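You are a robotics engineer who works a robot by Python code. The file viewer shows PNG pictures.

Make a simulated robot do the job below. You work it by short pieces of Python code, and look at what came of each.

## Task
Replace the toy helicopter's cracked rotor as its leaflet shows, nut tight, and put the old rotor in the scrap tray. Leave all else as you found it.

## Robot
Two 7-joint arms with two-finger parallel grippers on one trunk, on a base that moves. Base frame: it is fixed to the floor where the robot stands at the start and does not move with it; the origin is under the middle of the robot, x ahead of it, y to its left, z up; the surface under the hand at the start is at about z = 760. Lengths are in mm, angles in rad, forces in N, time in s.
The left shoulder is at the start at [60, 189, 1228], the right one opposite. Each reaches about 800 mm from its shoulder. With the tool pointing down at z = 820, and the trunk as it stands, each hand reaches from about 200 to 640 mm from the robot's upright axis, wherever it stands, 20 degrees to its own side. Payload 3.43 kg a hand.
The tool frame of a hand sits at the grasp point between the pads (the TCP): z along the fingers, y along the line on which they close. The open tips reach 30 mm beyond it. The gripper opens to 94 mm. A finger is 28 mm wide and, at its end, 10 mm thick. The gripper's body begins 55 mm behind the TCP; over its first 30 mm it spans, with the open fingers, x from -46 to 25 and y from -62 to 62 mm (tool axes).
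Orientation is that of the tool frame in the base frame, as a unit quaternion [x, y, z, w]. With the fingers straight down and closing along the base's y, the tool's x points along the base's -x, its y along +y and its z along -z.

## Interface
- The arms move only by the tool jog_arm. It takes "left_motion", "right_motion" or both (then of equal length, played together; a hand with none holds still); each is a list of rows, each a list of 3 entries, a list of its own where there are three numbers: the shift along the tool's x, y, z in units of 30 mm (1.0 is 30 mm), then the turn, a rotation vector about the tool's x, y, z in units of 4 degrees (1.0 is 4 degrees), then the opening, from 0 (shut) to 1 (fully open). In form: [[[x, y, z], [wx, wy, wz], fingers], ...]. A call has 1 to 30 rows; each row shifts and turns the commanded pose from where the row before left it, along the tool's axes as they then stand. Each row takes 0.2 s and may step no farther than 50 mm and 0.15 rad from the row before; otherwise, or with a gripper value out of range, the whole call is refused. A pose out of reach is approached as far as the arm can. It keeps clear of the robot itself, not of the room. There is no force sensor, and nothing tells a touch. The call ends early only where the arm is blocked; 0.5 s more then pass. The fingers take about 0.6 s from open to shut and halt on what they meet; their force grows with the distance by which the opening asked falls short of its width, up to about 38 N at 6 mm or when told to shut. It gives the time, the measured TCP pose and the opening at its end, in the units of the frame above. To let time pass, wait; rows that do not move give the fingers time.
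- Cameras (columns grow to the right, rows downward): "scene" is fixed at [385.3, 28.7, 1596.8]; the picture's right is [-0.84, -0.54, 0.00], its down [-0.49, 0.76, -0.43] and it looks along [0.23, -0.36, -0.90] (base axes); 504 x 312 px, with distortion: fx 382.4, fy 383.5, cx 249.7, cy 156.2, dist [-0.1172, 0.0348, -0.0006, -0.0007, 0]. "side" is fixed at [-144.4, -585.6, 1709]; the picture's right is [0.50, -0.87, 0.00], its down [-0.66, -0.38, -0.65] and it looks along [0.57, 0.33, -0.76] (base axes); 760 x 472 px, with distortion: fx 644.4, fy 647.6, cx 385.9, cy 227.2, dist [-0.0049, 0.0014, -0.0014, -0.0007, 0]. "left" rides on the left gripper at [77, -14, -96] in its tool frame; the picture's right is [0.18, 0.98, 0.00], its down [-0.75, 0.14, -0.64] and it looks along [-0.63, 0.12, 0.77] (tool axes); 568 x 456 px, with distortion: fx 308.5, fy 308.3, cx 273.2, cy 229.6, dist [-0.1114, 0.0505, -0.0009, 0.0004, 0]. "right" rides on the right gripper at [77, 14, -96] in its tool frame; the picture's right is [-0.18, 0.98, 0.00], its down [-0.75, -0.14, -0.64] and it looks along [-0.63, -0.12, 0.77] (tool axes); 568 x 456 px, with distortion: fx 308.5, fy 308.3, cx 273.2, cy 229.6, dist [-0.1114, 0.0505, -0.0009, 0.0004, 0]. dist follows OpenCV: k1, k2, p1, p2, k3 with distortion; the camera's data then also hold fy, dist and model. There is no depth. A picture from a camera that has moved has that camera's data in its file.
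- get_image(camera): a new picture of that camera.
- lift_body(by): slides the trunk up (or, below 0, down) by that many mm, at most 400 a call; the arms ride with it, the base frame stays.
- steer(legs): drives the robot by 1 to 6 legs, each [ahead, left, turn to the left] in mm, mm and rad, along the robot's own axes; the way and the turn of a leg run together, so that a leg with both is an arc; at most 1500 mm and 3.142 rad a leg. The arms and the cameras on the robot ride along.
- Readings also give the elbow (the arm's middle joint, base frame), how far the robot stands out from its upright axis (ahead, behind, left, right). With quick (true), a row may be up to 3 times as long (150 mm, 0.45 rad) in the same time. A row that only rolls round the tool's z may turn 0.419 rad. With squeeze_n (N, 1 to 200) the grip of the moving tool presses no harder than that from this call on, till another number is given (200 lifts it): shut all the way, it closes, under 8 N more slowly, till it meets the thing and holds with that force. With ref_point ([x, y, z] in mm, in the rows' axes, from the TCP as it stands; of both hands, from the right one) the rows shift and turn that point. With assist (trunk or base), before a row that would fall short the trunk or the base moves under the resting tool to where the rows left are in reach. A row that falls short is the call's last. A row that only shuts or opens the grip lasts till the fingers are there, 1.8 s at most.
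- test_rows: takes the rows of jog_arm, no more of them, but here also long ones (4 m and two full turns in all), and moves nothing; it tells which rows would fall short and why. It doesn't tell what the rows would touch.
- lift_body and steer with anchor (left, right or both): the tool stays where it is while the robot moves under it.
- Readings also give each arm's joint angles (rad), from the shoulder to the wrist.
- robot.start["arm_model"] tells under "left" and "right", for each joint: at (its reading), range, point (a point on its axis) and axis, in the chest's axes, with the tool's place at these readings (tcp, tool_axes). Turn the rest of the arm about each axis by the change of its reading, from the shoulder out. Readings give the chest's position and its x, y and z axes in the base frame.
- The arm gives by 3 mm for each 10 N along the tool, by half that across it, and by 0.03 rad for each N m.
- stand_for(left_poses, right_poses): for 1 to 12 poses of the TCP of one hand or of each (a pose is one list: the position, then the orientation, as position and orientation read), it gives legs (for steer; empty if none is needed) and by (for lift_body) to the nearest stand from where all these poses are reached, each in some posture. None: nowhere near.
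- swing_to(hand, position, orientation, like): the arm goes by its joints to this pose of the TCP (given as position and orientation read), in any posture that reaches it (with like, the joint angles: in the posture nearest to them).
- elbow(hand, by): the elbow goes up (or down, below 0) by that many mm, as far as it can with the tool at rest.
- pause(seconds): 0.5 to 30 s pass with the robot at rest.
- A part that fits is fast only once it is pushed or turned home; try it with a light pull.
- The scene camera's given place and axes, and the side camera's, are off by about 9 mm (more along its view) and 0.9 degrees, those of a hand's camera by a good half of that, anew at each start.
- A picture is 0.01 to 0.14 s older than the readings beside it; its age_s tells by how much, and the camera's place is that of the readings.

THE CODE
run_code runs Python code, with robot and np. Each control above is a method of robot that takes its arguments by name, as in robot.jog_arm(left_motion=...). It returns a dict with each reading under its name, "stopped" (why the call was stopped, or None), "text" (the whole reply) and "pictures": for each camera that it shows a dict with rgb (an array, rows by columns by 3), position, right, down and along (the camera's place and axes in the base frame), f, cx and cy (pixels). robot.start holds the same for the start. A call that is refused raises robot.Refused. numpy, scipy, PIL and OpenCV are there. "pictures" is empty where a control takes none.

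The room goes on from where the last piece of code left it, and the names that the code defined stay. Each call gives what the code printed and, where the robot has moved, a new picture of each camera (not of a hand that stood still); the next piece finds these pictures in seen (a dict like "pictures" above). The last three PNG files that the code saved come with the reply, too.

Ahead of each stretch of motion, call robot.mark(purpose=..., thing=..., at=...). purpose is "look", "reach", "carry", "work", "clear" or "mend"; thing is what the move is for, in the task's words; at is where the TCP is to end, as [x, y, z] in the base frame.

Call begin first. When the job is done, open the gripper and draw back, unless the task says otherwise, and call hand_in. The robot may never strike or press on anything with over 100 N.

Request:
begin()

```text
The code runs in /workdir/runs/start0.
t: 0.0
left_position: [411.0, 48.6, 990.8]
left_orientation: [0.0, 1.0, -0.001, -0.001]
left_width: 94.0
left_joint angles: [-0.38, 0.55, 0.393, 1.768, 0.0, 0.431, 0.38]
left_elbow: [273.7, 106.0, 1429.9]
right_position: [314.2, -269.4, 944.8]
right_orientation: [0.0, 1.0, 0.0, -0.001]
right_width: 94.2
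right_joint angles: [0.307, 0.264, 0.885, 1.881, 0.002, 0.112, -0.307]
right_elbow: [253.2, -249.4, 1415.0]
trunk travel left (down, up): [-800.0, 190.0]
robot x, y, heading: [1.7, -0.7, 0.0]
stands out: [463.0, 230.0, 273.0, 332.0]
chest position: [1.7, -1.0, 1227.1]
chest axes: [[1.0, 0.0, -0.0015], [0.0, 1.0, 0.0007], [0.0015, -0.0007, 1.0]]
at 0 s; pictures: scene, right, left, side
```

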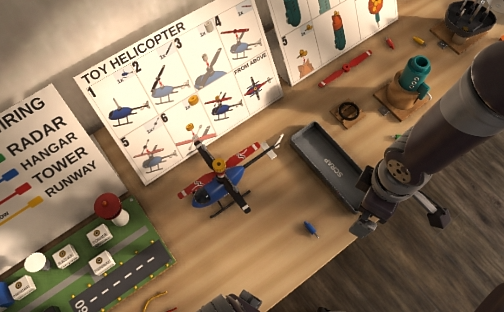

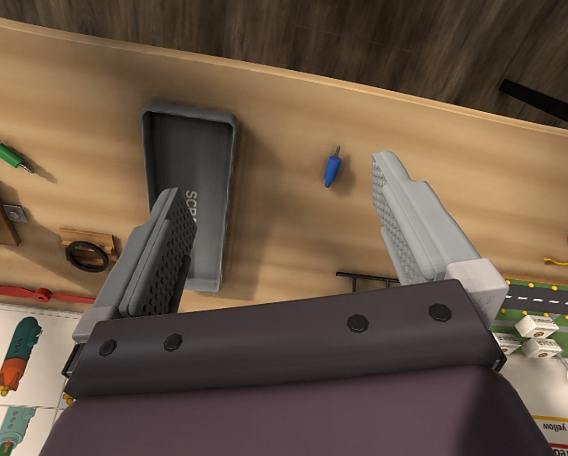

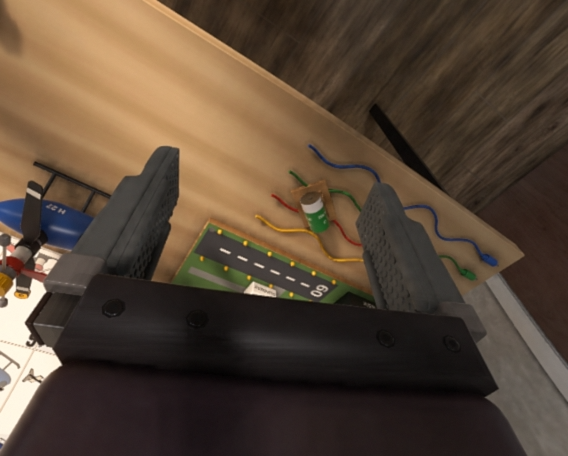

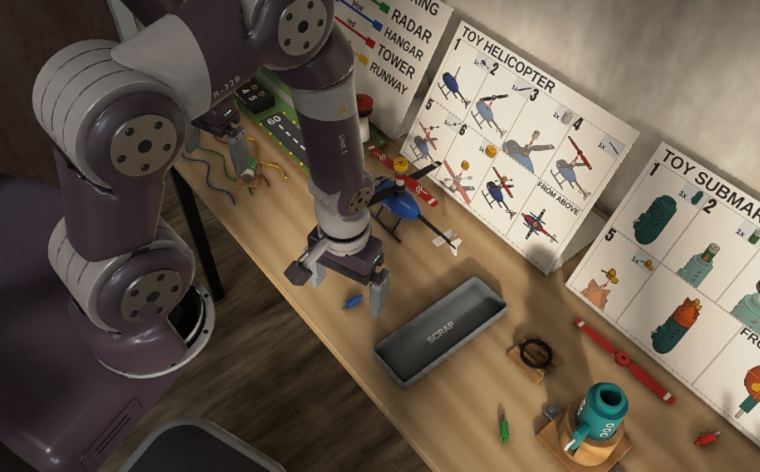

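```python
import cv2, json
from PIL import Image
print(robot.start.keys())
P=robot.start['pictures']
for k,v in P.items():
    print(k,{a:(b if a!='rgb' else b.shape) for a,b in v.items()})
def crop(img,box,s,name):
    x0,y0,x1,y1=box
    c=cv2.resize(img[y0:y1,x0:x1],None,fx=s,fy=s,interpolation=cv2.INTER_CUBIC)
    Image.fromarray(c).save(name)
crop(P['scene']['rgb'],(70,0,300,200),5,'a.png')
crop(P['side']['rgb'],(390,10,650,280),4,'b.png')
crop(P['scene']['rgb'],(165,115,305,235),8,'c.png')
print(robot.start['arm_model'])
```

```text
dict_keys(['stopped', 'text', 't', 'left_position', 'left_orientation', 'left_width', 'left_joint angles', 'left_elbow', 'right_position', 'right_orientation', 'right_width', 'right_joint angles', 'right_elbow', 'trunk travel left (down, up)', 'robot x, y, heading', 'stands out', 'chest position', 'chest axes', 'pictures', 'arm_model'])
scene {'position': array([ 385.3,   28.7, 1596.8]), 'right': array([-0.8411, -0.5408,  0.    ]), 'down': array([-0.4877,  0.7586, -0.4321]), 'along': array([ 0.2337, -0.3635, -0.9018]), 'f': 382.4, 'cx': 249.7, 'cy': 156.2, 'fy': 383.5, 'dist': array([-0.1172,  0.0348, -0.0006, -0.0007,  0.    ]), 'model': 'radial', 'age_s': 0.094, 'rgb': (312, 504, 3)}
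right {'position': array([ 238. , -255.2, 1040.7]), 'right': array([ 1.830e-01,  9.831e-01, -1.000e-04]), 'down': array([ 0.7547, -0.1404,  0.6409]), 'along': array([ 0.63  , -0.1173, -0.7677]), 'f': 308.5, 'cx': 273.2, 'cy': 229.6, 'fy': 308.3, 'dist': array([-0.1114,  0.0505, -0.0009,  0.0004,  0.    ]), 'model': 'radial', 'age_s': 0.045, 'rgb': (456, 568, 3)}
left {'position': array([ 334.7,   34.1, 1086.9]), 'right': array([-1.825e-01,  9.832e-01,  9.000e-04]), 'down': array([0.7548, 0.1396, 0.6409]), 'along': array([ 0.63  ,  0.1176, -0.7676]), 'f': 308.5, 'cx': 273.2, 'cy': 229.6, 'fy': 308.3, 'dist': array([-0.1114,  0.0505, -0.0009,  0.0004,  0.    ]), 'model': 'radial', 'age_s': 0.038, 'rgb': (456, 568, 3)}
side {'position': array([-144.4, -585.6, 1709. ]), 'right': array([ 0.4998, -0.8662,  0.    ]), 'down': array([-0.655 , -0.3779, -0.6544]), 'along': array([ 0.5668,  0.327 , -0.7562]), 'f': 644.4, 'cx': 385.9, 'cy': 227.2, 'fy': 647.6, 'dist': array([-0.0049,  0.0014, -0.0014, -0.0007,  0.    ]), 'model': 'radial', 'age_s': 0.073, 'rgb': (472, 760, 3)}
{'left': {'at': [-0.38083, 0.54926, 0.3934, 1.76732, -0.00052, 0.43127, 0.38118], 'range': [[-2.25147, 2.25147], [-0.31416, 2.70526], [-0.45379, 1.65806], [0.03491, 2.56563], [-2.86234, 2.86234], [-2.00713, 0.95993], [-3.00197, 3.00197]], 'point': [[58.3, 189.6, -99.6], [58.2, 189.7, 0.4], [134.9, 159.0, 135.9], [273.0, 103.7, 201.4], [335.9, 78.5, 137.4], [407.6, 49.8, -29.5], [407.8, 49.7, -99.5]], 'axis': [[-0.0015, 0.0007, 1.0], [0.3717, 0.9283, -0.0001], [0.3717, 0.9283, -0.0001], [0.3717, 0.9283, -0.0001], [-0.3898, 0.1562, 0.9076], [0.3721, 0.9282, 0.0001], [-0.0021, 0.0007, 1.0]], 'slides': [False, False, False, False, False, False, False], 'tcp': [408.1, 49.6, -234.5], 'tool_axes': [[-1.0, 0.0001, -0.0021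], [0.0001, 1.0, -0.0007], [0.0021, -0.0007, -1.0]]}, 'right': {'at': [0.30665, 0.2632, 0.88506, 1.88146, 0.00122, 0.11118, -0.30788], 'range': [[-2.25147, 2.25147], [-0.31416, 2.70526], [-0.45379, 1.65806], [0.03491, 2.56563], [-2.86234, 2.86234], [-2.00713, 0.95993], [-3.00197, 3.00197]], 'point': [[58.3, -188.0, -99.4], [58.2, -188.0, 0.6], [97.3, -200.3, 154.0], [248.9, -248.3, 187.7], [291.1, -261.7, 105.6], [310.9, -268.0, -77.1], [311.0, -268.0, -147.1]], 'axis': [[0.0015, -0.0007, -1.0], [0.3018, 0.9534, -0.0002], [0.3018, 0.9534, -0.0002], [0.3018, 0.9534, -0.0002], [0.1077, -0.0343, -0.9936], [0.303, 0.953, -0.0001], [0.002, -0.0007, -1.0]], 'slides': [False, False, False, False, False, False, False], 'tcp': [311.3, -268.1, -282.1], 'tool_axes': [[-1.0, 0.0, -0.002], [0.0, 1.0, -0.0007], [0.002, -0.0007, -1.0]]}}
at 0 s; pictures: a.png, b.png, c.png
```

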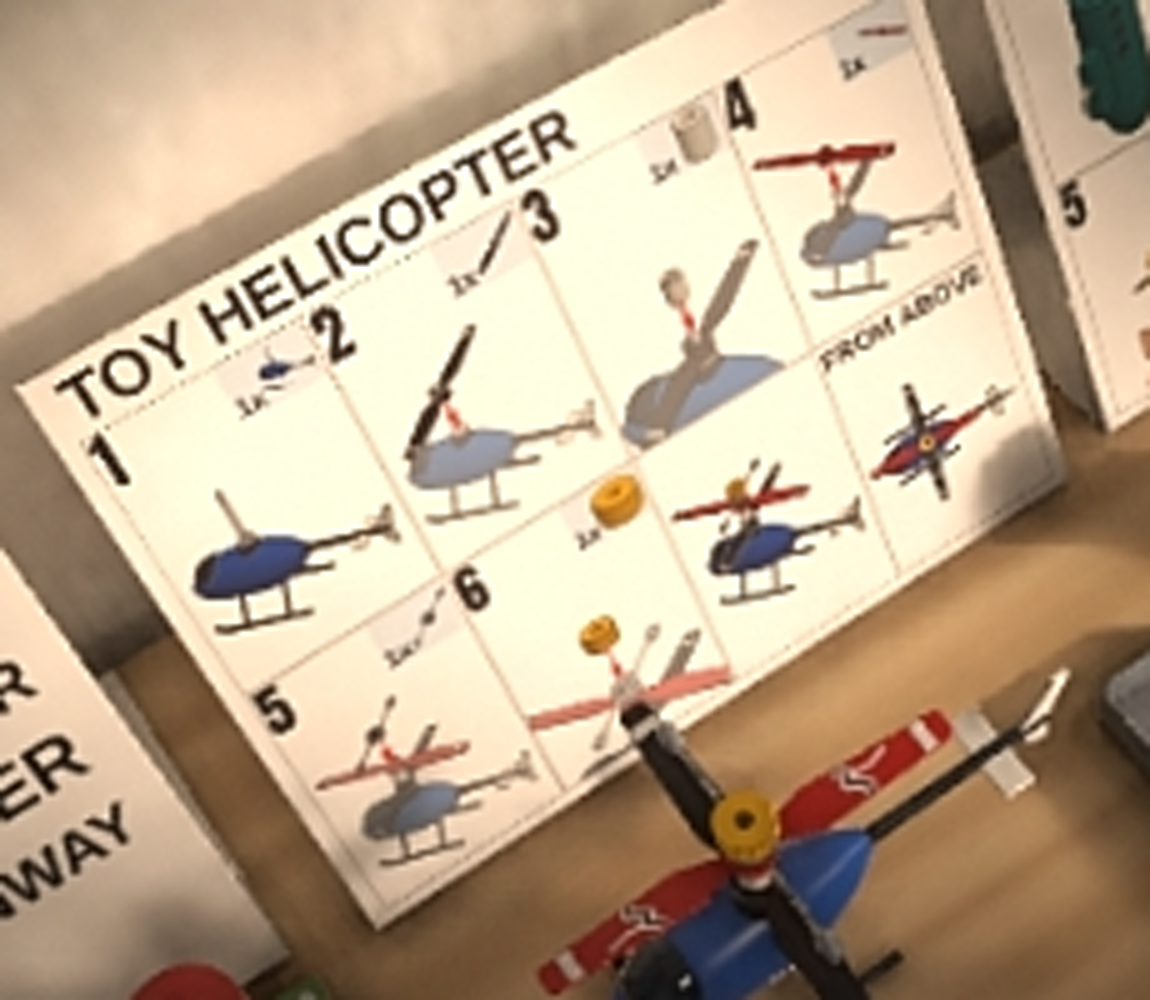

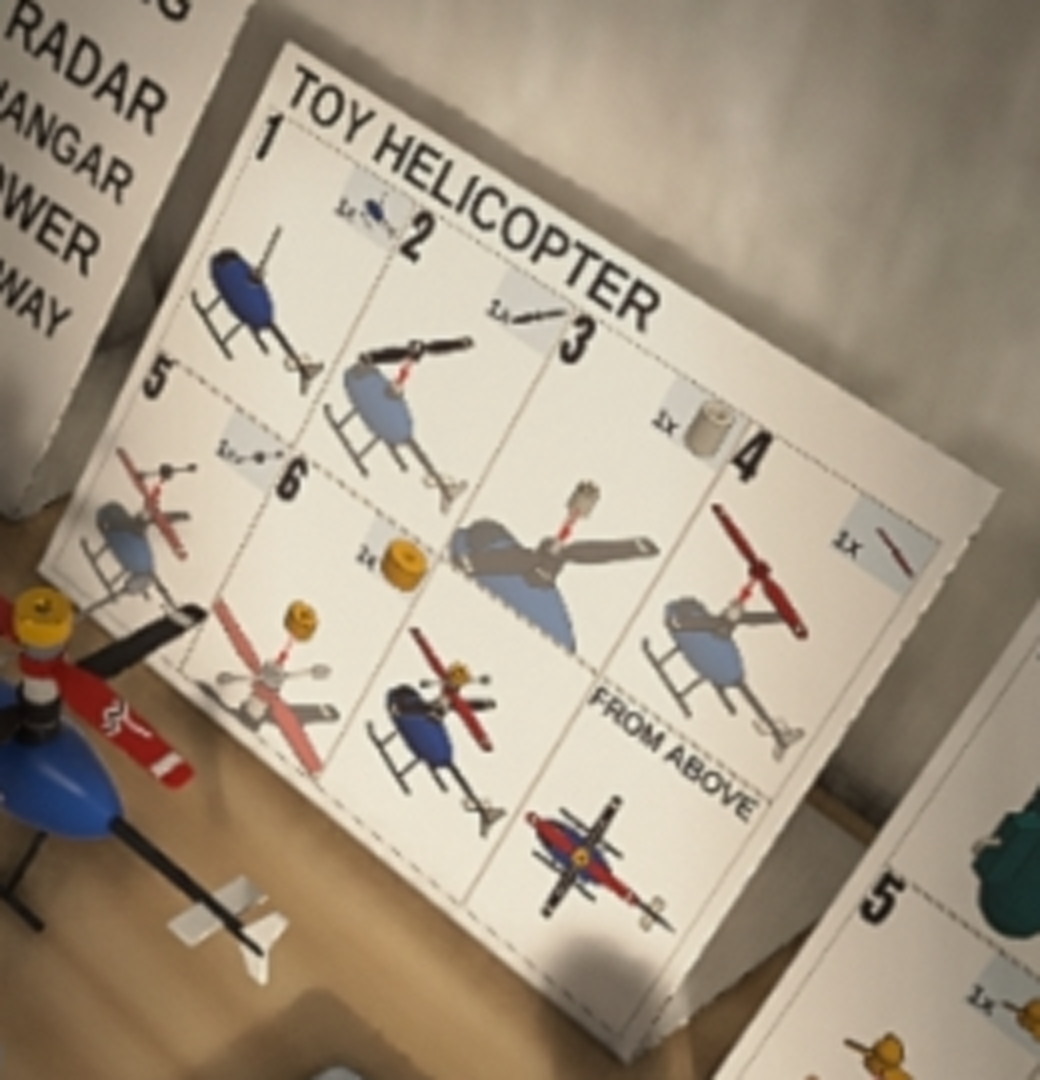

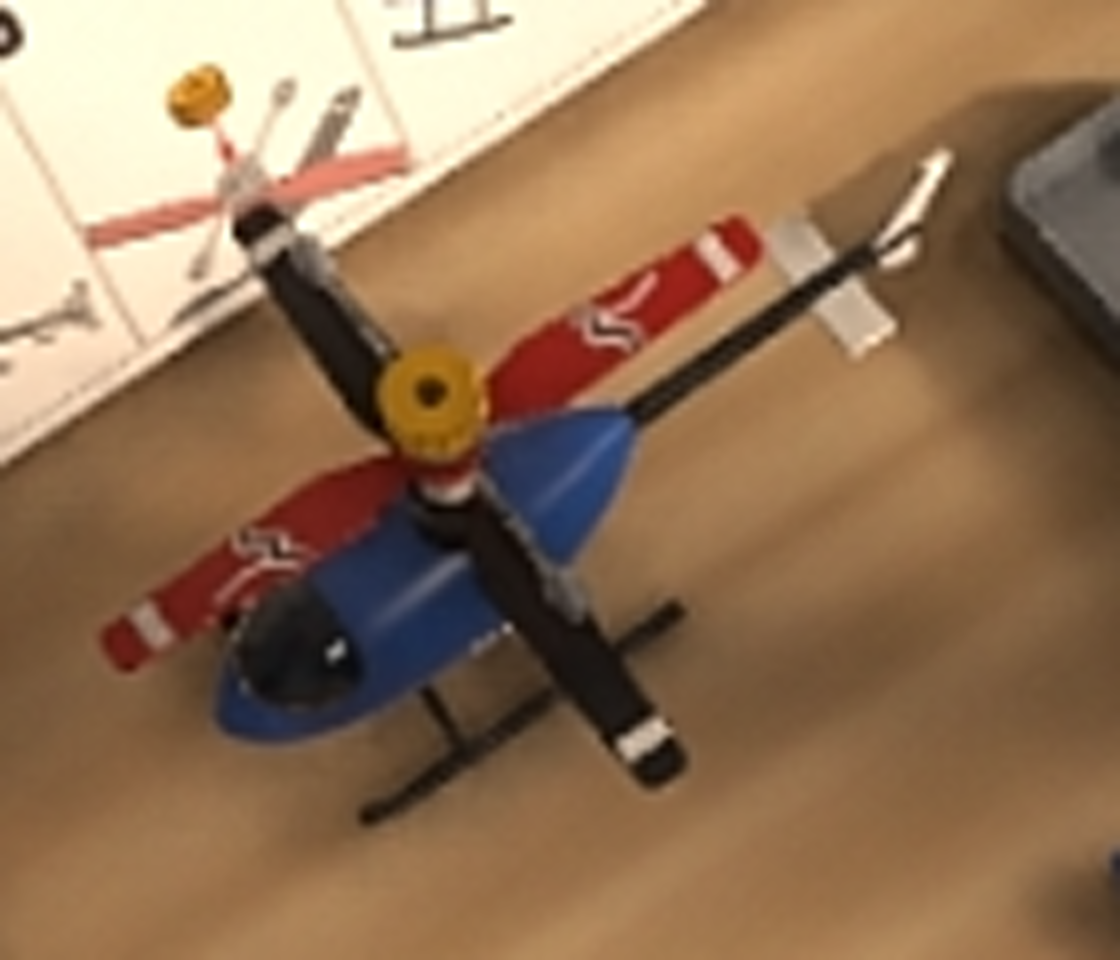

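```python
crop(P['scene']['rgb'],(280,0,504,220),5,'a.png')
crop(P['side']['rgb'],(340,120,480,270),7,'b.png')
crop(P['side']['rgb'],(470,270,760,472),4,'c.png')
```

```text
at 0 s; pictures: a.png, b.png, c.png
```

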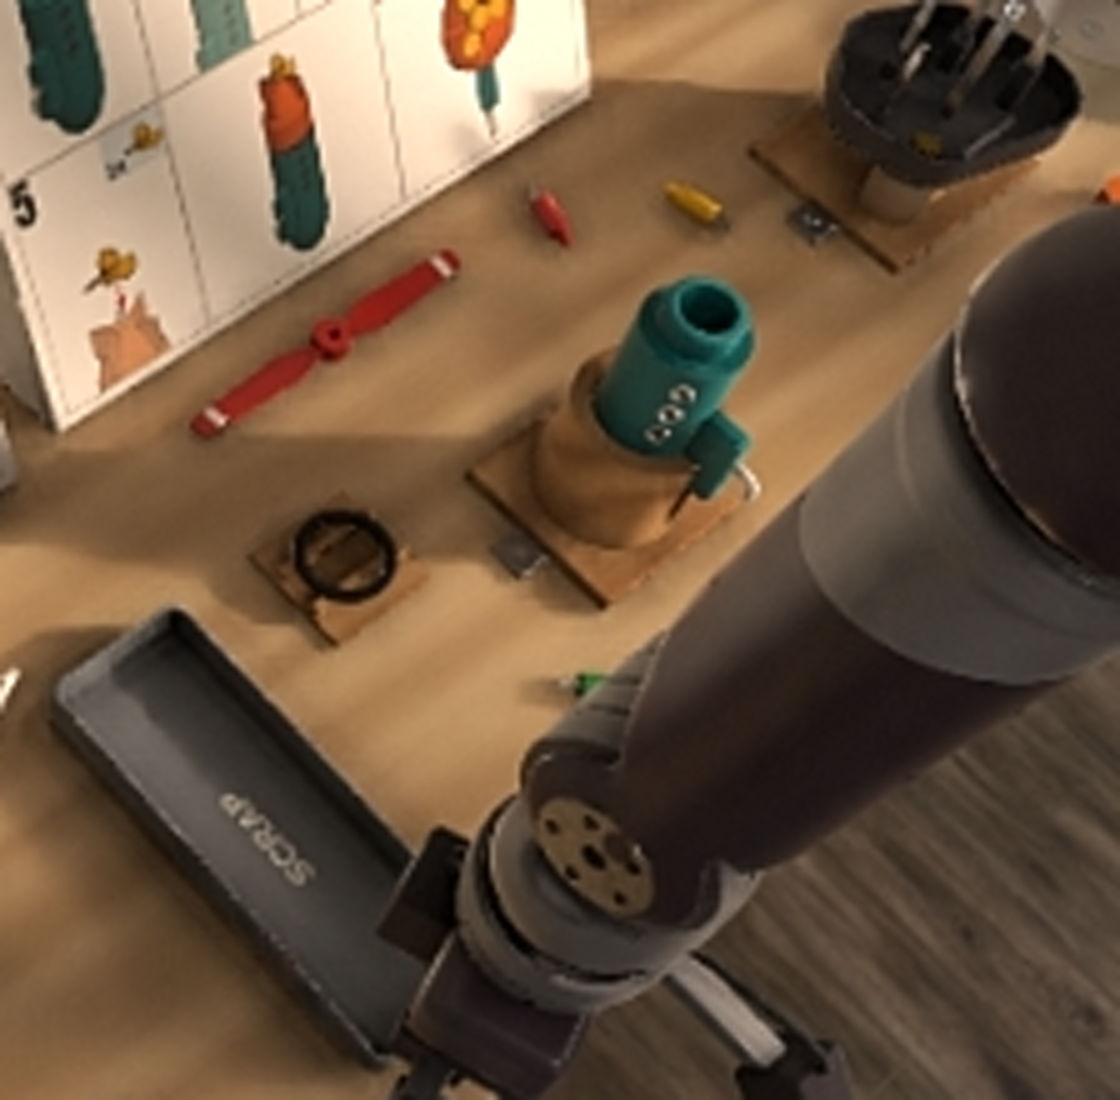

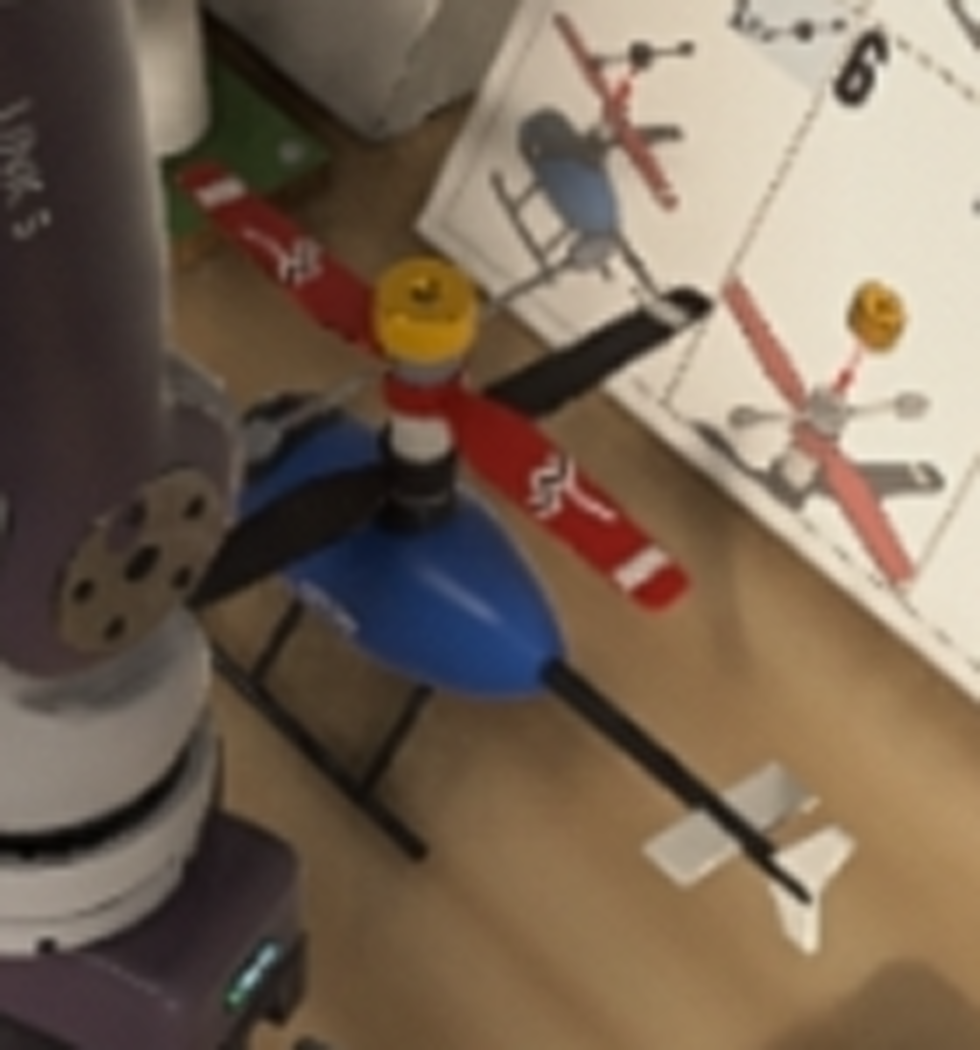

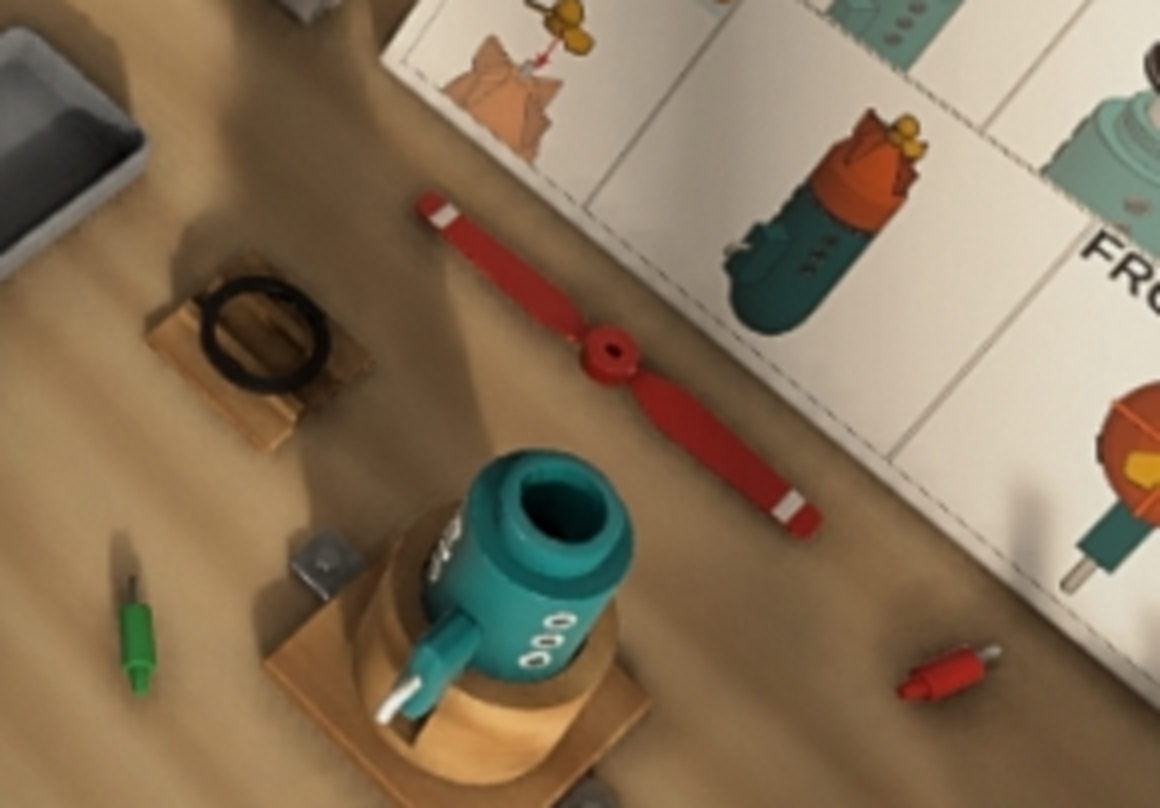

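```python
crop(P['left']['rgb'],(0,140,130,400),5,'a.png')
crop(P['right']['rgb'],(0,200,160,400),5,'b.png')
crop(P['scene']['rgb'],(0,130,260,312),4,'c.png')
```

```text
at 0 s; pictures: a.png, b.png, c.png
```

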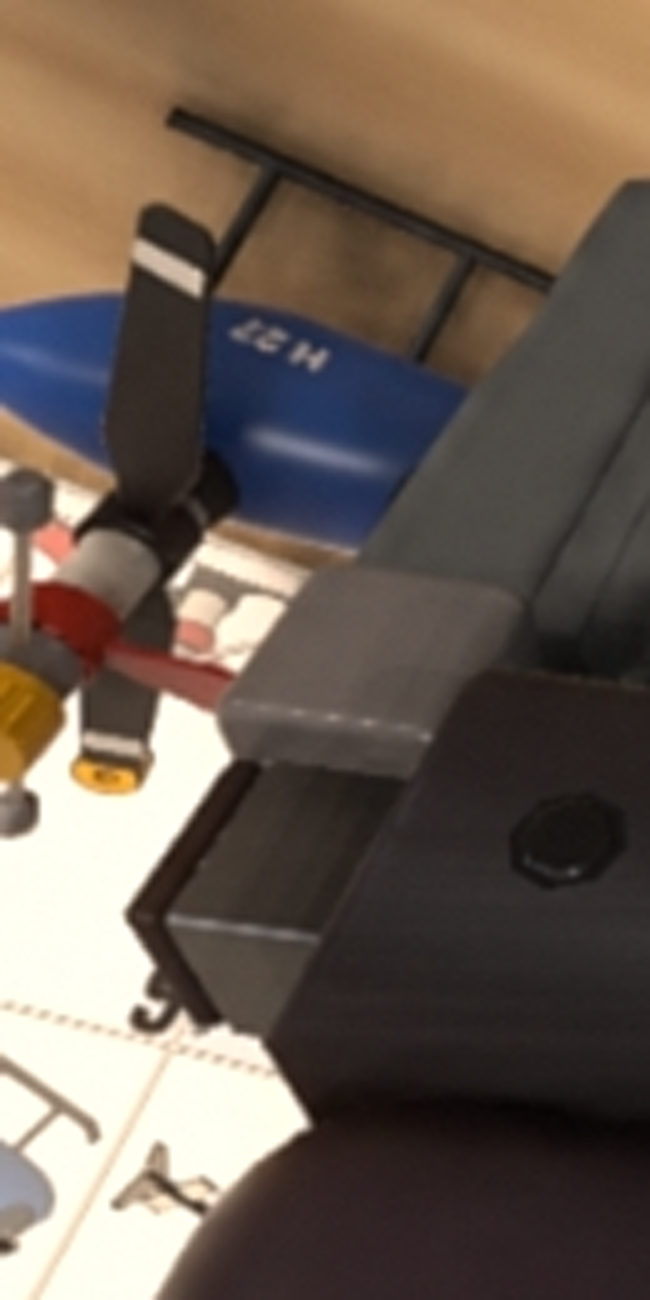

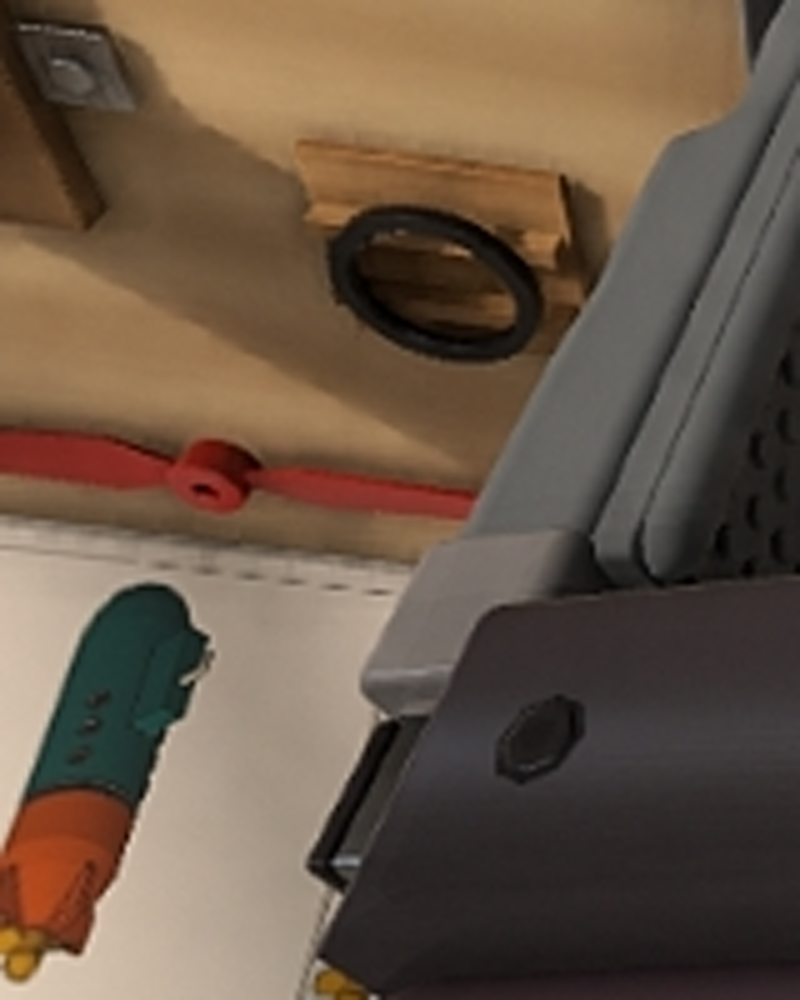

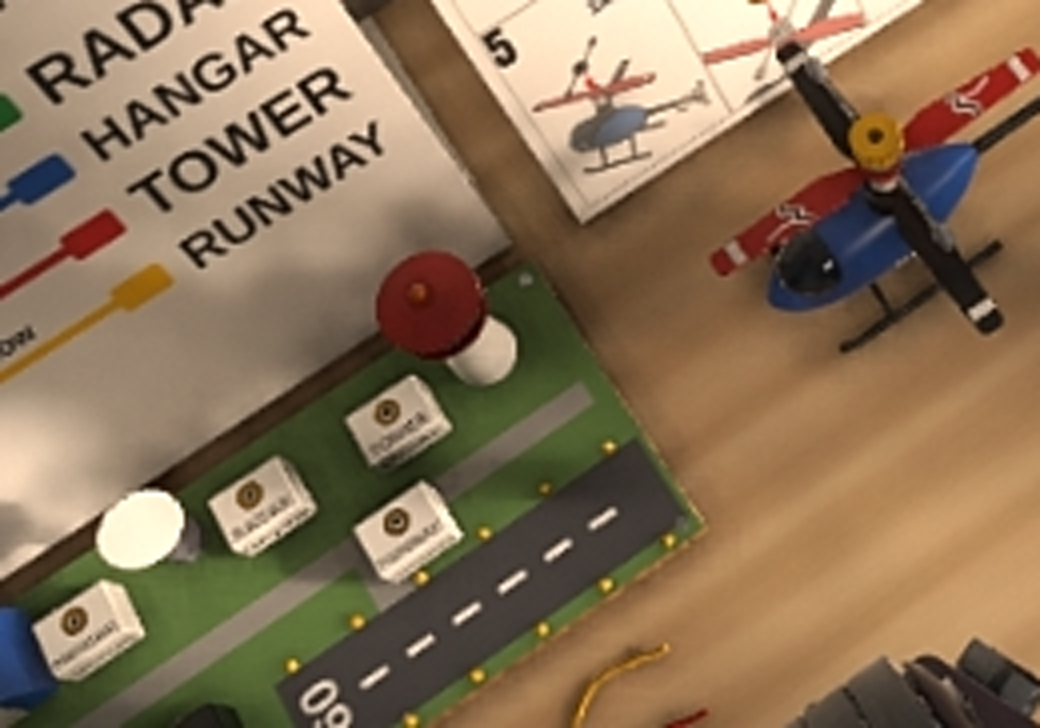

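```python
from scipy.spatial.transform import Rotation as Rot
from scipy.optimize import least_squares
np.set_printoptions(precision=2,suppress=True,linewidth=160)
def K(c): return np.array([[c['f'],0,c['cx']],[0,c.get('fy',c['f']),c['cy']],[0,0,1.]])
def Rc(c): return np.array([c['right'],c['down'],c['along']],float)
def ray(c,uv):
    p=cv2.undistortPointsIter(np.array([[uv]],float),K(c),np.array(c['dist'],float),None,None,(3,100,1e-9))[0,0]
    d=Rc(c).T@np.array([p[0],p[1],1]); return np.array(c['position'],float),d/np.linalg.norm(d)
def onz(c,uv,z):
    o,d=ray(c,uv); return o+d*(z-o[2])/d[2]
def proj(c,X):
    X=np.atleast_2d(np.array(X,float))
    Xc=(X-np.array(c['position']))@Rc(c).T
    return cv2.projectPoints(Xc,np.zeros(3),np.zeros(3),K(c),np.array(c['dist'],float))[0][:,0]
def tri(obs):
    A=np.zeros((3,3));b=np.zeros(3);rs=[ray(c,uv) for c,uv in obs]
    for o,d in rs:
        M=np.eye(3)-np.outer(d,d);A+=M;b+=M@o
    X=np.linalg.solve(A,b)
    return X,[round(float(np.linalg.norm(np.cross(X-o,d))),1) for o,d in rs]
def uc(p,box,s): return (box[0]+(p[0]+.5)/s-.5, box[1]+(p[1]+.5)/s-.5)
S,D,L0,R0=P['scene'],P['side'],P['left'],P['right']
sc=lambda p:uc(p,(165,115),8)
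sd=lambda p:uc(p,(340,120),7)
pts={'nut top':(sc((432,392)),sd((426,290))),
'red tail tip':(sc((752,235)),sd((672,597))),
'red nose tip':(sc((110,652)),sd((188,172))),
'black far tip':(sc((252,212)),sd((702,295))),
'skid rear':(sc((682,607)),sd((422,855))),
'tail end':(sc((918,228)),sd((808,897))),
'stab near out':(sc((858,358)),sd((645,850))),
'boom root':(sc((632,415)),sd((552,670))),
'new hub':(uc((331,335),(280,0),5),uc((613,350),(470,270),4)),
'new tipA':(uc((198,430),(280,0),5),uc((423,201),(470,270),4)),
'new tipB':(uc((455,258),(280,0),5),uc((814,528),(470,270),4)),
'ring':(uc((345,555),(280,0),5),uc((264,335),(470,270),4)),
'sub top':(uc((710,307),(280,0),5),uc((565,505),(470,270),4)),
'sub leaflet corner':(uc((57,432),(280,0),5),uc((381,63),(470,270),4)),
}
for k,(a,b) in pts.items(): print(k,*tri([(S,a),(D,b)]))
print('R new hub',tri([(S,pts['new hub'][0]),(D,pts['new hub'][1]),(R0,uc((206,491),(0,200),5))]))
print('skid rear',tri([(S,pts['skid rear'][0]),(D,pts['skid rear'][1]),(L0,uc((170,117),(0,140),5)),(R0,(336,273))]))
print('skid rear',tri([(L0,uc((170,117),(0,140),5)),(R0,(336,273))]))
print('blue plug',tri([(S,(311,229)),(D,(352,302)),(R0,(333,170))]))
```

```text
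nut top [ 597.08 -193.03  923.37] [5.7, 5.7]
red tail tip [ 561.91 -283.95  892.44] [6.7, 6.7]
red nose tip [ 631.35 -102.32  896.28] [6.7, 6.7]
black far tip [ 686.81 -229.74  865.91] [5.6, 5.6]
skid rear [ 545.44 -225.25  774.21] [7.2, 7.2]
tail end [ 539.24 -337.94  832.61] [6.9, 6.9]
stab near out [ 532.95 -295.14  831.38] [6.6, 6.6]
boom root [ 575.25 -246.44  831.99] [7.3, 7.3]
new hub [ 516.44 -662.23  775.59] [9.3, 9.3]
new tipA [ 549.17 -570.23  770.94] [8.7, 8.7]
new tipB [ 481.86 -754.32  771.35] [9.7, 9.7]
ring [ 447.92 -535.91  780.61] [9.1, 9.1]
sub top [ 351.51 -654.56  918.85] [9.5, 9.5]
sub leaflet corner [ 611.44 -529.47  768.94] [8.8, 8.8]
R new hub (array([ 519.3 , -661.02,  774.25]), [9.1, 10.2, 5.1])
skid rear (array([ 549.37, -225.25,  766.37]), [7.6, 8.1, 4.9, 4.4])
skid rear (array([ 556.09, -227.61,  758.96]), [3.0, 3.0])
blue plug (array([ 384.51, -222.54,  780.07]), [5.1, 10.2, 5.3])
at 0 s; pictures: none, as the robot has not moved
```

```python
for nm,c,uvs in [('R',R0,[(0,22),(200,53),(400,95),(565,130)]),('L',L0,[(158,2),(300,92),(522,254)]),('D',D,[(200,207),(300,313),(430,455)]),('S',S,[(270,310),(355,237)])]:
    E=np.array([onz(c,p,760) for p in uvs]); print(nm,E[:,:2].tolist(), np.degrees(np.arctan2(*(E[-1]-E[0])[[1,0]])))
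print('tray R',[onz(R0,p,785) for p in [(142,106),(238,114),(219,291)]])
print('tray D',[onz(D,p,785) for p in [(374,349),(403,385),(508,305),(474,276)]])
print('tray S',[onz(S,p,785) for p in [(290,140),(315,120),(355,213)]])
print('tower',tri([(S,(104,203)),(D,(362,98))]))
print('heli leaflet', [tri([(S,uc(a,(70,0),5)),(D,uc(b,(390,10),4))]) for a,b in [((17,386),(288,41)),((381,928),(38,572)),((1068,478),(628,1062))]])
print('heli leaflet top right',onz(D,uc((1002,489),(390,10),4),975))
crop(P['side']['rgb'],(0,200,380,472),3,'a.png')
```

```text
R [[219.7323393765082, -470.908051790916], [271.35470146339196, -322.6982684140712], [335.42483079661093, -158.45921635766163], [395.9217963165245, 6.217637846081345]] 69.73219200458881
L [[363.9112143149084, -63.86218056556712], [417.99090958779743, 77.64665279091912], [581.512467485443, 477.72654952833005]] 68.11056725503491
D [[426.9202256229346, 173.42136551048145], [320.9116299851361, -143.8606708214944], [211.5785352607521, -456.4400575064748]] -108.87491233294604
S [[376.39722149924404, -35.28964941297302], [296.3017536028565, -267.91495502642147]] -108.99915260568488
tray R [array([ 296.55, -376.92,  785.  ]), array([ 319.22, -300.15,  785.  ]), array([ 537.82, -383.14,  785.  ])]
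tray D [array([ 311.9 , -299.97,  785.  ]), array([ 279.61, -371.97,  785.  ]), array([ 500.57, -455.85,  785.  ]), array([ 527.49, -379.14,  785.  ])]
tray S [array([ 537.4 , -387.23,  785.  ]), array([ 513.2 , -469.42,  785.  ]), array([ 323.22, -307.66,  785.  ])]
tower (array([754.61, -13.68, 884.  ]), [3.3, 3.3])
heli leaflet [(array([ 896.35, -156.45, 1031.08]), [3.3, 3.3]), (array([ 753.65, -105.49,  778.71]), [5.8, 5.8]), (array([ 614.17, -492.65,  770.76]), [8.0, 8.0])]
heli leaflet top right [ 812.75 -540.65  975.  ]
at 0 s; pictures: a.png
```

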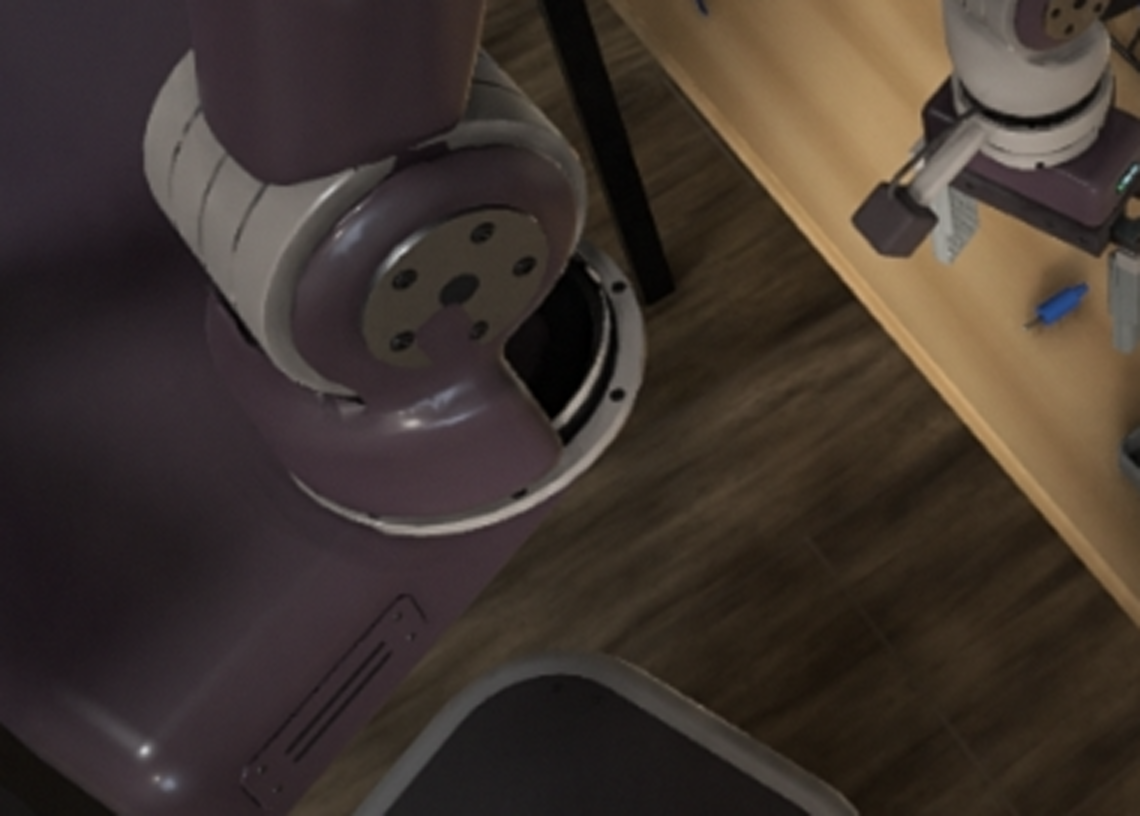

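```python
TH=np.radians(-20)
U=np.array([np.cos(TH),np.sin(TH),0]);V=np.array([-np.sin(TH),np.cos(TH),0]);Z=np.array([0,0,1.])
def W(u,v,z): return u*U+v*V+z*Z
def T(p): p=np.array(p,float); return np.stack([p@U,p@V,p@Z],-1)
def Rdown(xdir_deg):
    # tool pointing down, tool x (camera side) toward this heading in the table frame (0=+u, 90=+v)
    a=np.radians(xdir_deg); x=np.cos(a)*U+np.sin(a)*V; z=-Z
    return Rot.from_matrix(np.array([x,np.cross(z,x),z]).T)
def Rtail(t):
    a=np.radians(t); z=np.sin(a)*V-np.cos(a)*Z; x=-np.cos(a)*V-np.sin(a)*Z
    return Rot.from_matrix(np.array([x,np.cross(z,x),z]).T)
ps=lambda p,R:list(map(float,p))+list(map(float,R.as_quat()))
lp=[ps(W(627,23,935),Rdown(180)),ps(W(627,23,990),Rdown(180))]
rp=[ps(W(627,-125,840),Rtail(20)),ps(W(627,23,915),Rdown(-90)),ps(W(627,23,985),Rdown(-90)),ps(W(714,-444,791),Rdown(-90)),ps(W(522,-215,800),Rdown(180))]
try:
    r=robot.stand_for(left_poses=lp,right_poses=rp); print(r['text'] if 'text' in r else r)
except Exception as e: print(e)
for k,(a,b) in pts.items(): print(k,T(tri([(S,a),(D,b)])[0]))
print(W(180,-100,0))
```

```text
legs: [[150.0, -150.0, 0.0]]
by: -100.0
nut top [627.09  22.82 923.37]
red tail tip [625.14 -74.64 892.44]
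red nose tip [628.27 119.78 896.28]
black far tip [723.97  19.02 865.91]
skid rear [589.59 -25.12 774.21]
tail end [ 622.3  -133.13  832.61]
stab near out [601.76 -95.06 831.38]
boom root [624.84 -34.83 831.99]
new hub [ 711.79 -445.66  775.59]
new tipA [ 711.08 -348.02  770.94]
new tipB [ 710.8  -544.02  771.35]
ring [ 604.2  -350.4   780.61]
sub top [ 554.19 -494.86  918.85]
sub leaflet corner [ 755.65 -288.42  768.94]
[ 134.94 -155.53    0.  ]
at 0 s; pictures: scene, side
```

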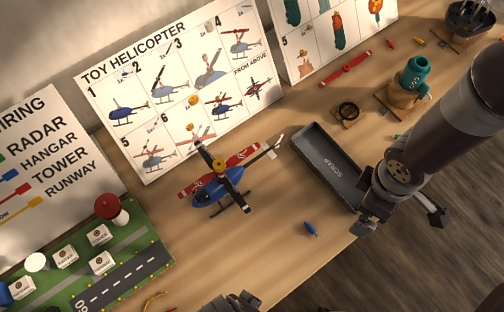

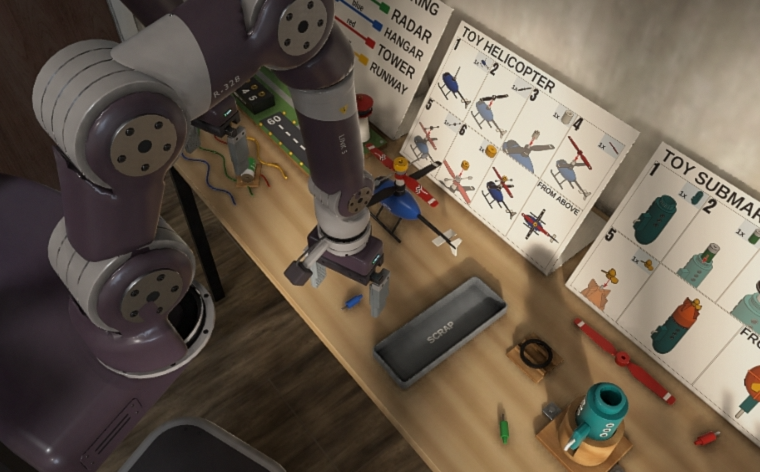

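```python
AM=robot.start['arm_model']
def fk(side,q):
    m=AM[side];R=np.eye(3);t=np.zeros(3);pts_=[]
    for i in range(7):
        a=np.array(m['axis'][i]);a=a/np.linalg.norm(a);p=np.array(m['point'][i])
        pts_.append(R@p+t)
        Ri=Rot.from_rotvec(a*(q[i]-m['at'][i])).as_matrix()
        t=R@(p-Ri@p)+t;R=R@Ri
    return R@np.array(m['tcp'])+t,R@np.array(m['tool_axes']).T,np.array(pts_)
def ik(side,p,R,chest,hd,q0):
    C=Rot.from_euler('z',hd).as_matrix();pl=C.T@(p-chest);Rl=C.T@R.as_matrix()
    rg=np.array(AM[side]['range'])
    def f(q):
        a,b,_=fk(side,q)
        return np.r_[a-pl,200*Rot.from_matrix(b.T@Rl).as_rotvec(),0.5*(q-q0)]
    s=least_squares(f,np.clip(q0,rg[:,0]+1e-3,rg[:,1]-1e-3),bounds=(rg[:,0],rg[:,1]))
    return s.x,round(float(np.linalg.norm(s.fun[:6])),1)
qL=np.array(robot.start['left_joint angles']);qR=np.array(robot.start['right_joint angles'])
for u0,v0,zc in [(185,-100,1227),(200,-100,1227)]:
    ch=W(u0,v0,zc);print(u0,v0,zc)
    for nm,s,p,R,q in [('nutL','left',W(627,23,935),Rdown(180),qL),('nutL90','left',W(627,23,935),Rdown(90),qL),('nutLup','left',W(627,23,1000),Rdown(180),qL),('tail','right',W(627,-125,835),Rtail(20),qR),('mastR','right',W(627,23,915),Rdown(-90),qR),('mastR180','right',W(627,23,915),Rdown(180),qR),('mastRup','right',W(627,23,985),Rdown(-90),qR),('new','right',W(714,-444,791),Rdown(-90),qR),('new90','right',W(714,-444,791),Rdown(90),qR),('tray','right',W(522,-215,800),Rdown(180),qR)]:
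        print(nm,*ik(s,p,R,ch,TH,q))
```

```text
185 -100 1227
nutL [-0.17  0.72  0.42  1.65 -0.    0.35  0.17] 0.0
nutL90 [-0.17  0.72  0.42  1.65 -0.    0.35 -1.4 ] 0.0
nutLup [-0.17  0.57  0.37  1.73 -0.    0.48  0.17] 0.0
tail [-0.24  1.17  0.21  1.57 -1.87 -0.36  0.57] 0.0
mastR [-0.68  1.    0.4   1.06  0.    0.69 -0.89] 0.0
mastR180 [-0.68  1.    0.4   1.06  0.    0.69  0.68] 0.0
mastRup [-0.68  0.83  0.4   1.13  0.    0.79 -0.89] 0.0
new [ 0.32  1.43  0.28  0.81  0.    0.62 -1.89] 0.0
new90 [0.32 1.43 0.28 0.81 0.   0.62 1.25] 0.0
tray [-0.26  0.83  0.89  1.48 -0.02 -0.06  0.27] 0.0
200 -100 1227
nutL [-0.18  0.69  0.44  1.7  -0.    0.31  0.18] 0.0
nutL90 [-0.18  0.69  0.44  1.7  -0.    0.31 -1.39] 0.0
nutLup [-0.18  0.53  0.39  1.78 -0.    0.45  0.18] 0.0
tail [-0.25  1.14  0.23  1.62 -1.73 -0.34  0.43] 0.0
mastR [-0.7   0.95  0.44  1.11  0.    0.65 -0.87] 0.0
mastR180 [-0.7   0.95  0.44  1.11  0.    0.65  0.7 ] 0.0
mastRup [-0.7   0.78  0.43  1.18  0.    0.75 -0.87] 0.0
new [ 0.33  1.36  0.34  0.88  0.    0.56 -1.9 ] 0.0
new90 [0.33 1.36 0.34 0.88 0.   0.56 1.24] 0.0
tray [-0.27  0.8   0.94  1.5  -0.01 -0.09  0.28] 0.0
at 0 s; pictures: none, as the robot has not moved
```

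```python
LOG=[]
def keep(r,tag):
    global last
    last=r
    LOG.append((tag,r))
    print(tag,'t',r['t'],'stopped',r['stopped'])
    for s in('left','right'):
        print(' ',s,T(r[s+'_position']),'w',r[s+'_width'],'q',r[s+'_joint angles'])
    return r
tgt=W(185,-100,0);d=tgt[:2]-np.array([1.7,-0.7])
c,s_=np.cos(-TH/2),np.sin(-TH/2);leg=np.array([[c,-s_],[s_,c]])@d/np.sinc(TH/2/np.pi)
robot.mark(purpose='reach',thing="toy helicopter's nut",at=W(594,-50,991).tolist())
r=keep(robot.steer(legs=[[float(leg[0]),float(leg[1]),float(TH)]]),'steer')
print(r['text']);print(r['pictures'].keys())
```

```text
steer t 2.1 stopped None
  left [592.91 -53.65 991.7 ] w 94.0 q [-0.38, 0.55, 0.393, 1.766, -0.002, 0.435, 0.382]
  right [ 497.02 -370.88  943.7 ] w 94.2 q [0.307, 0.264, 0.883, 1.88, 0.005, 0.113, -0.312]
t: 2.1
left_position: [538.8, -253.2, 991.7]
left_orientation: [0.173, 0.985, 0.001, -0.002]
left_width: 94.0
left_joint angles: [-0.38, 0.55, 0.393, 1.766, -0.002, 0.435, 0.382]
left_elbow: [428.3, -154.6, 1430.3]
right_position: [340.2, -518.5, 943.7]
right_orientation: [0.171, 0.985, 0.001, -0.002]
right_width: 94.2
right_joint angles: [0.307, 0.264, 0.883, 1.88, 0.005, 0.113, -0.312]
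right_elbow: [289.7, -476.8, 1413.5]
trunk travel left (down, up): [-800.0, 190.0]
robot x, y, heading: [136.7, -155.2, -0.345]
stands out: [464.0, 264.0, 272.0, 333.0]
chest position: [136.8, -159.3, 1226.8]
chest axes: [[0.9409, -0.3386, -0.0024], [0.3386, 0.9409, 0.0017], [0.0017, -0.0024, 1.0]]
dict_keys([])
at 2 s; pictures: scene, right, left, side
```

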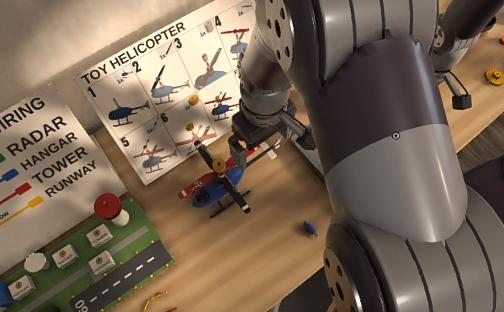

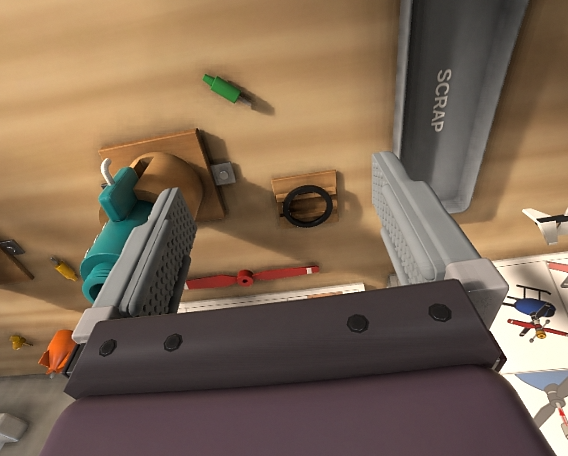

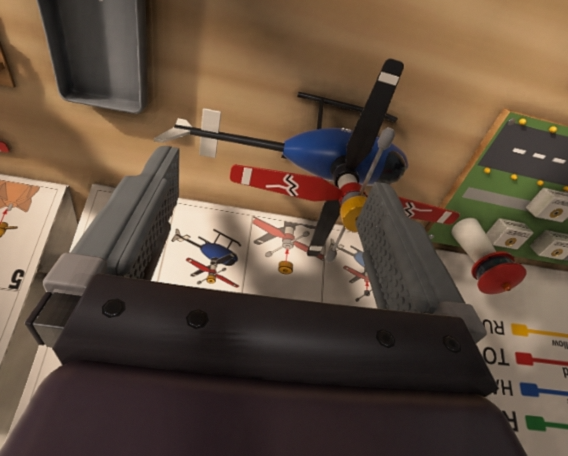

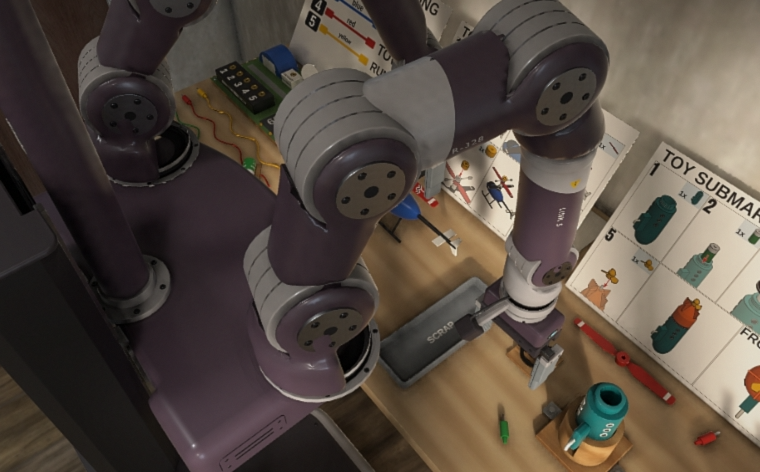

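```python
L1,R1,S1,D1=seen['left'],seen['right'],seen['scene'],seen['side']
print({k:v for k,v in L1.items() if k!='rgb'})
crop(L1['rgb'],(280,50,470,280),5,'a.png')
crop(L1['rgb'],(145,95,325,295),6,'b.png')
crop(R1['rgb'],(170,160,350,310),6,'c.png')
```

```text
{'position': array([ 462.4, -240.4, 1087.7]), 'right': array([0.16, 0.99, 0.  ]), 'down': array([ 0.76, -0.12,  0.64]), 'along': array([ 0.63, -0.1 , -0.77]), 'f': 308.5, 'cx': 273.2, 'cy': 229.6, 'fy': 308.3, 'dist': array([-0.11,  0.05, -0.  ,  0.  ,  0.  ]), 'model': 'radial', 'age_s': 0.025}
at 2 s; pictures: a.png, b.png, c.png
```

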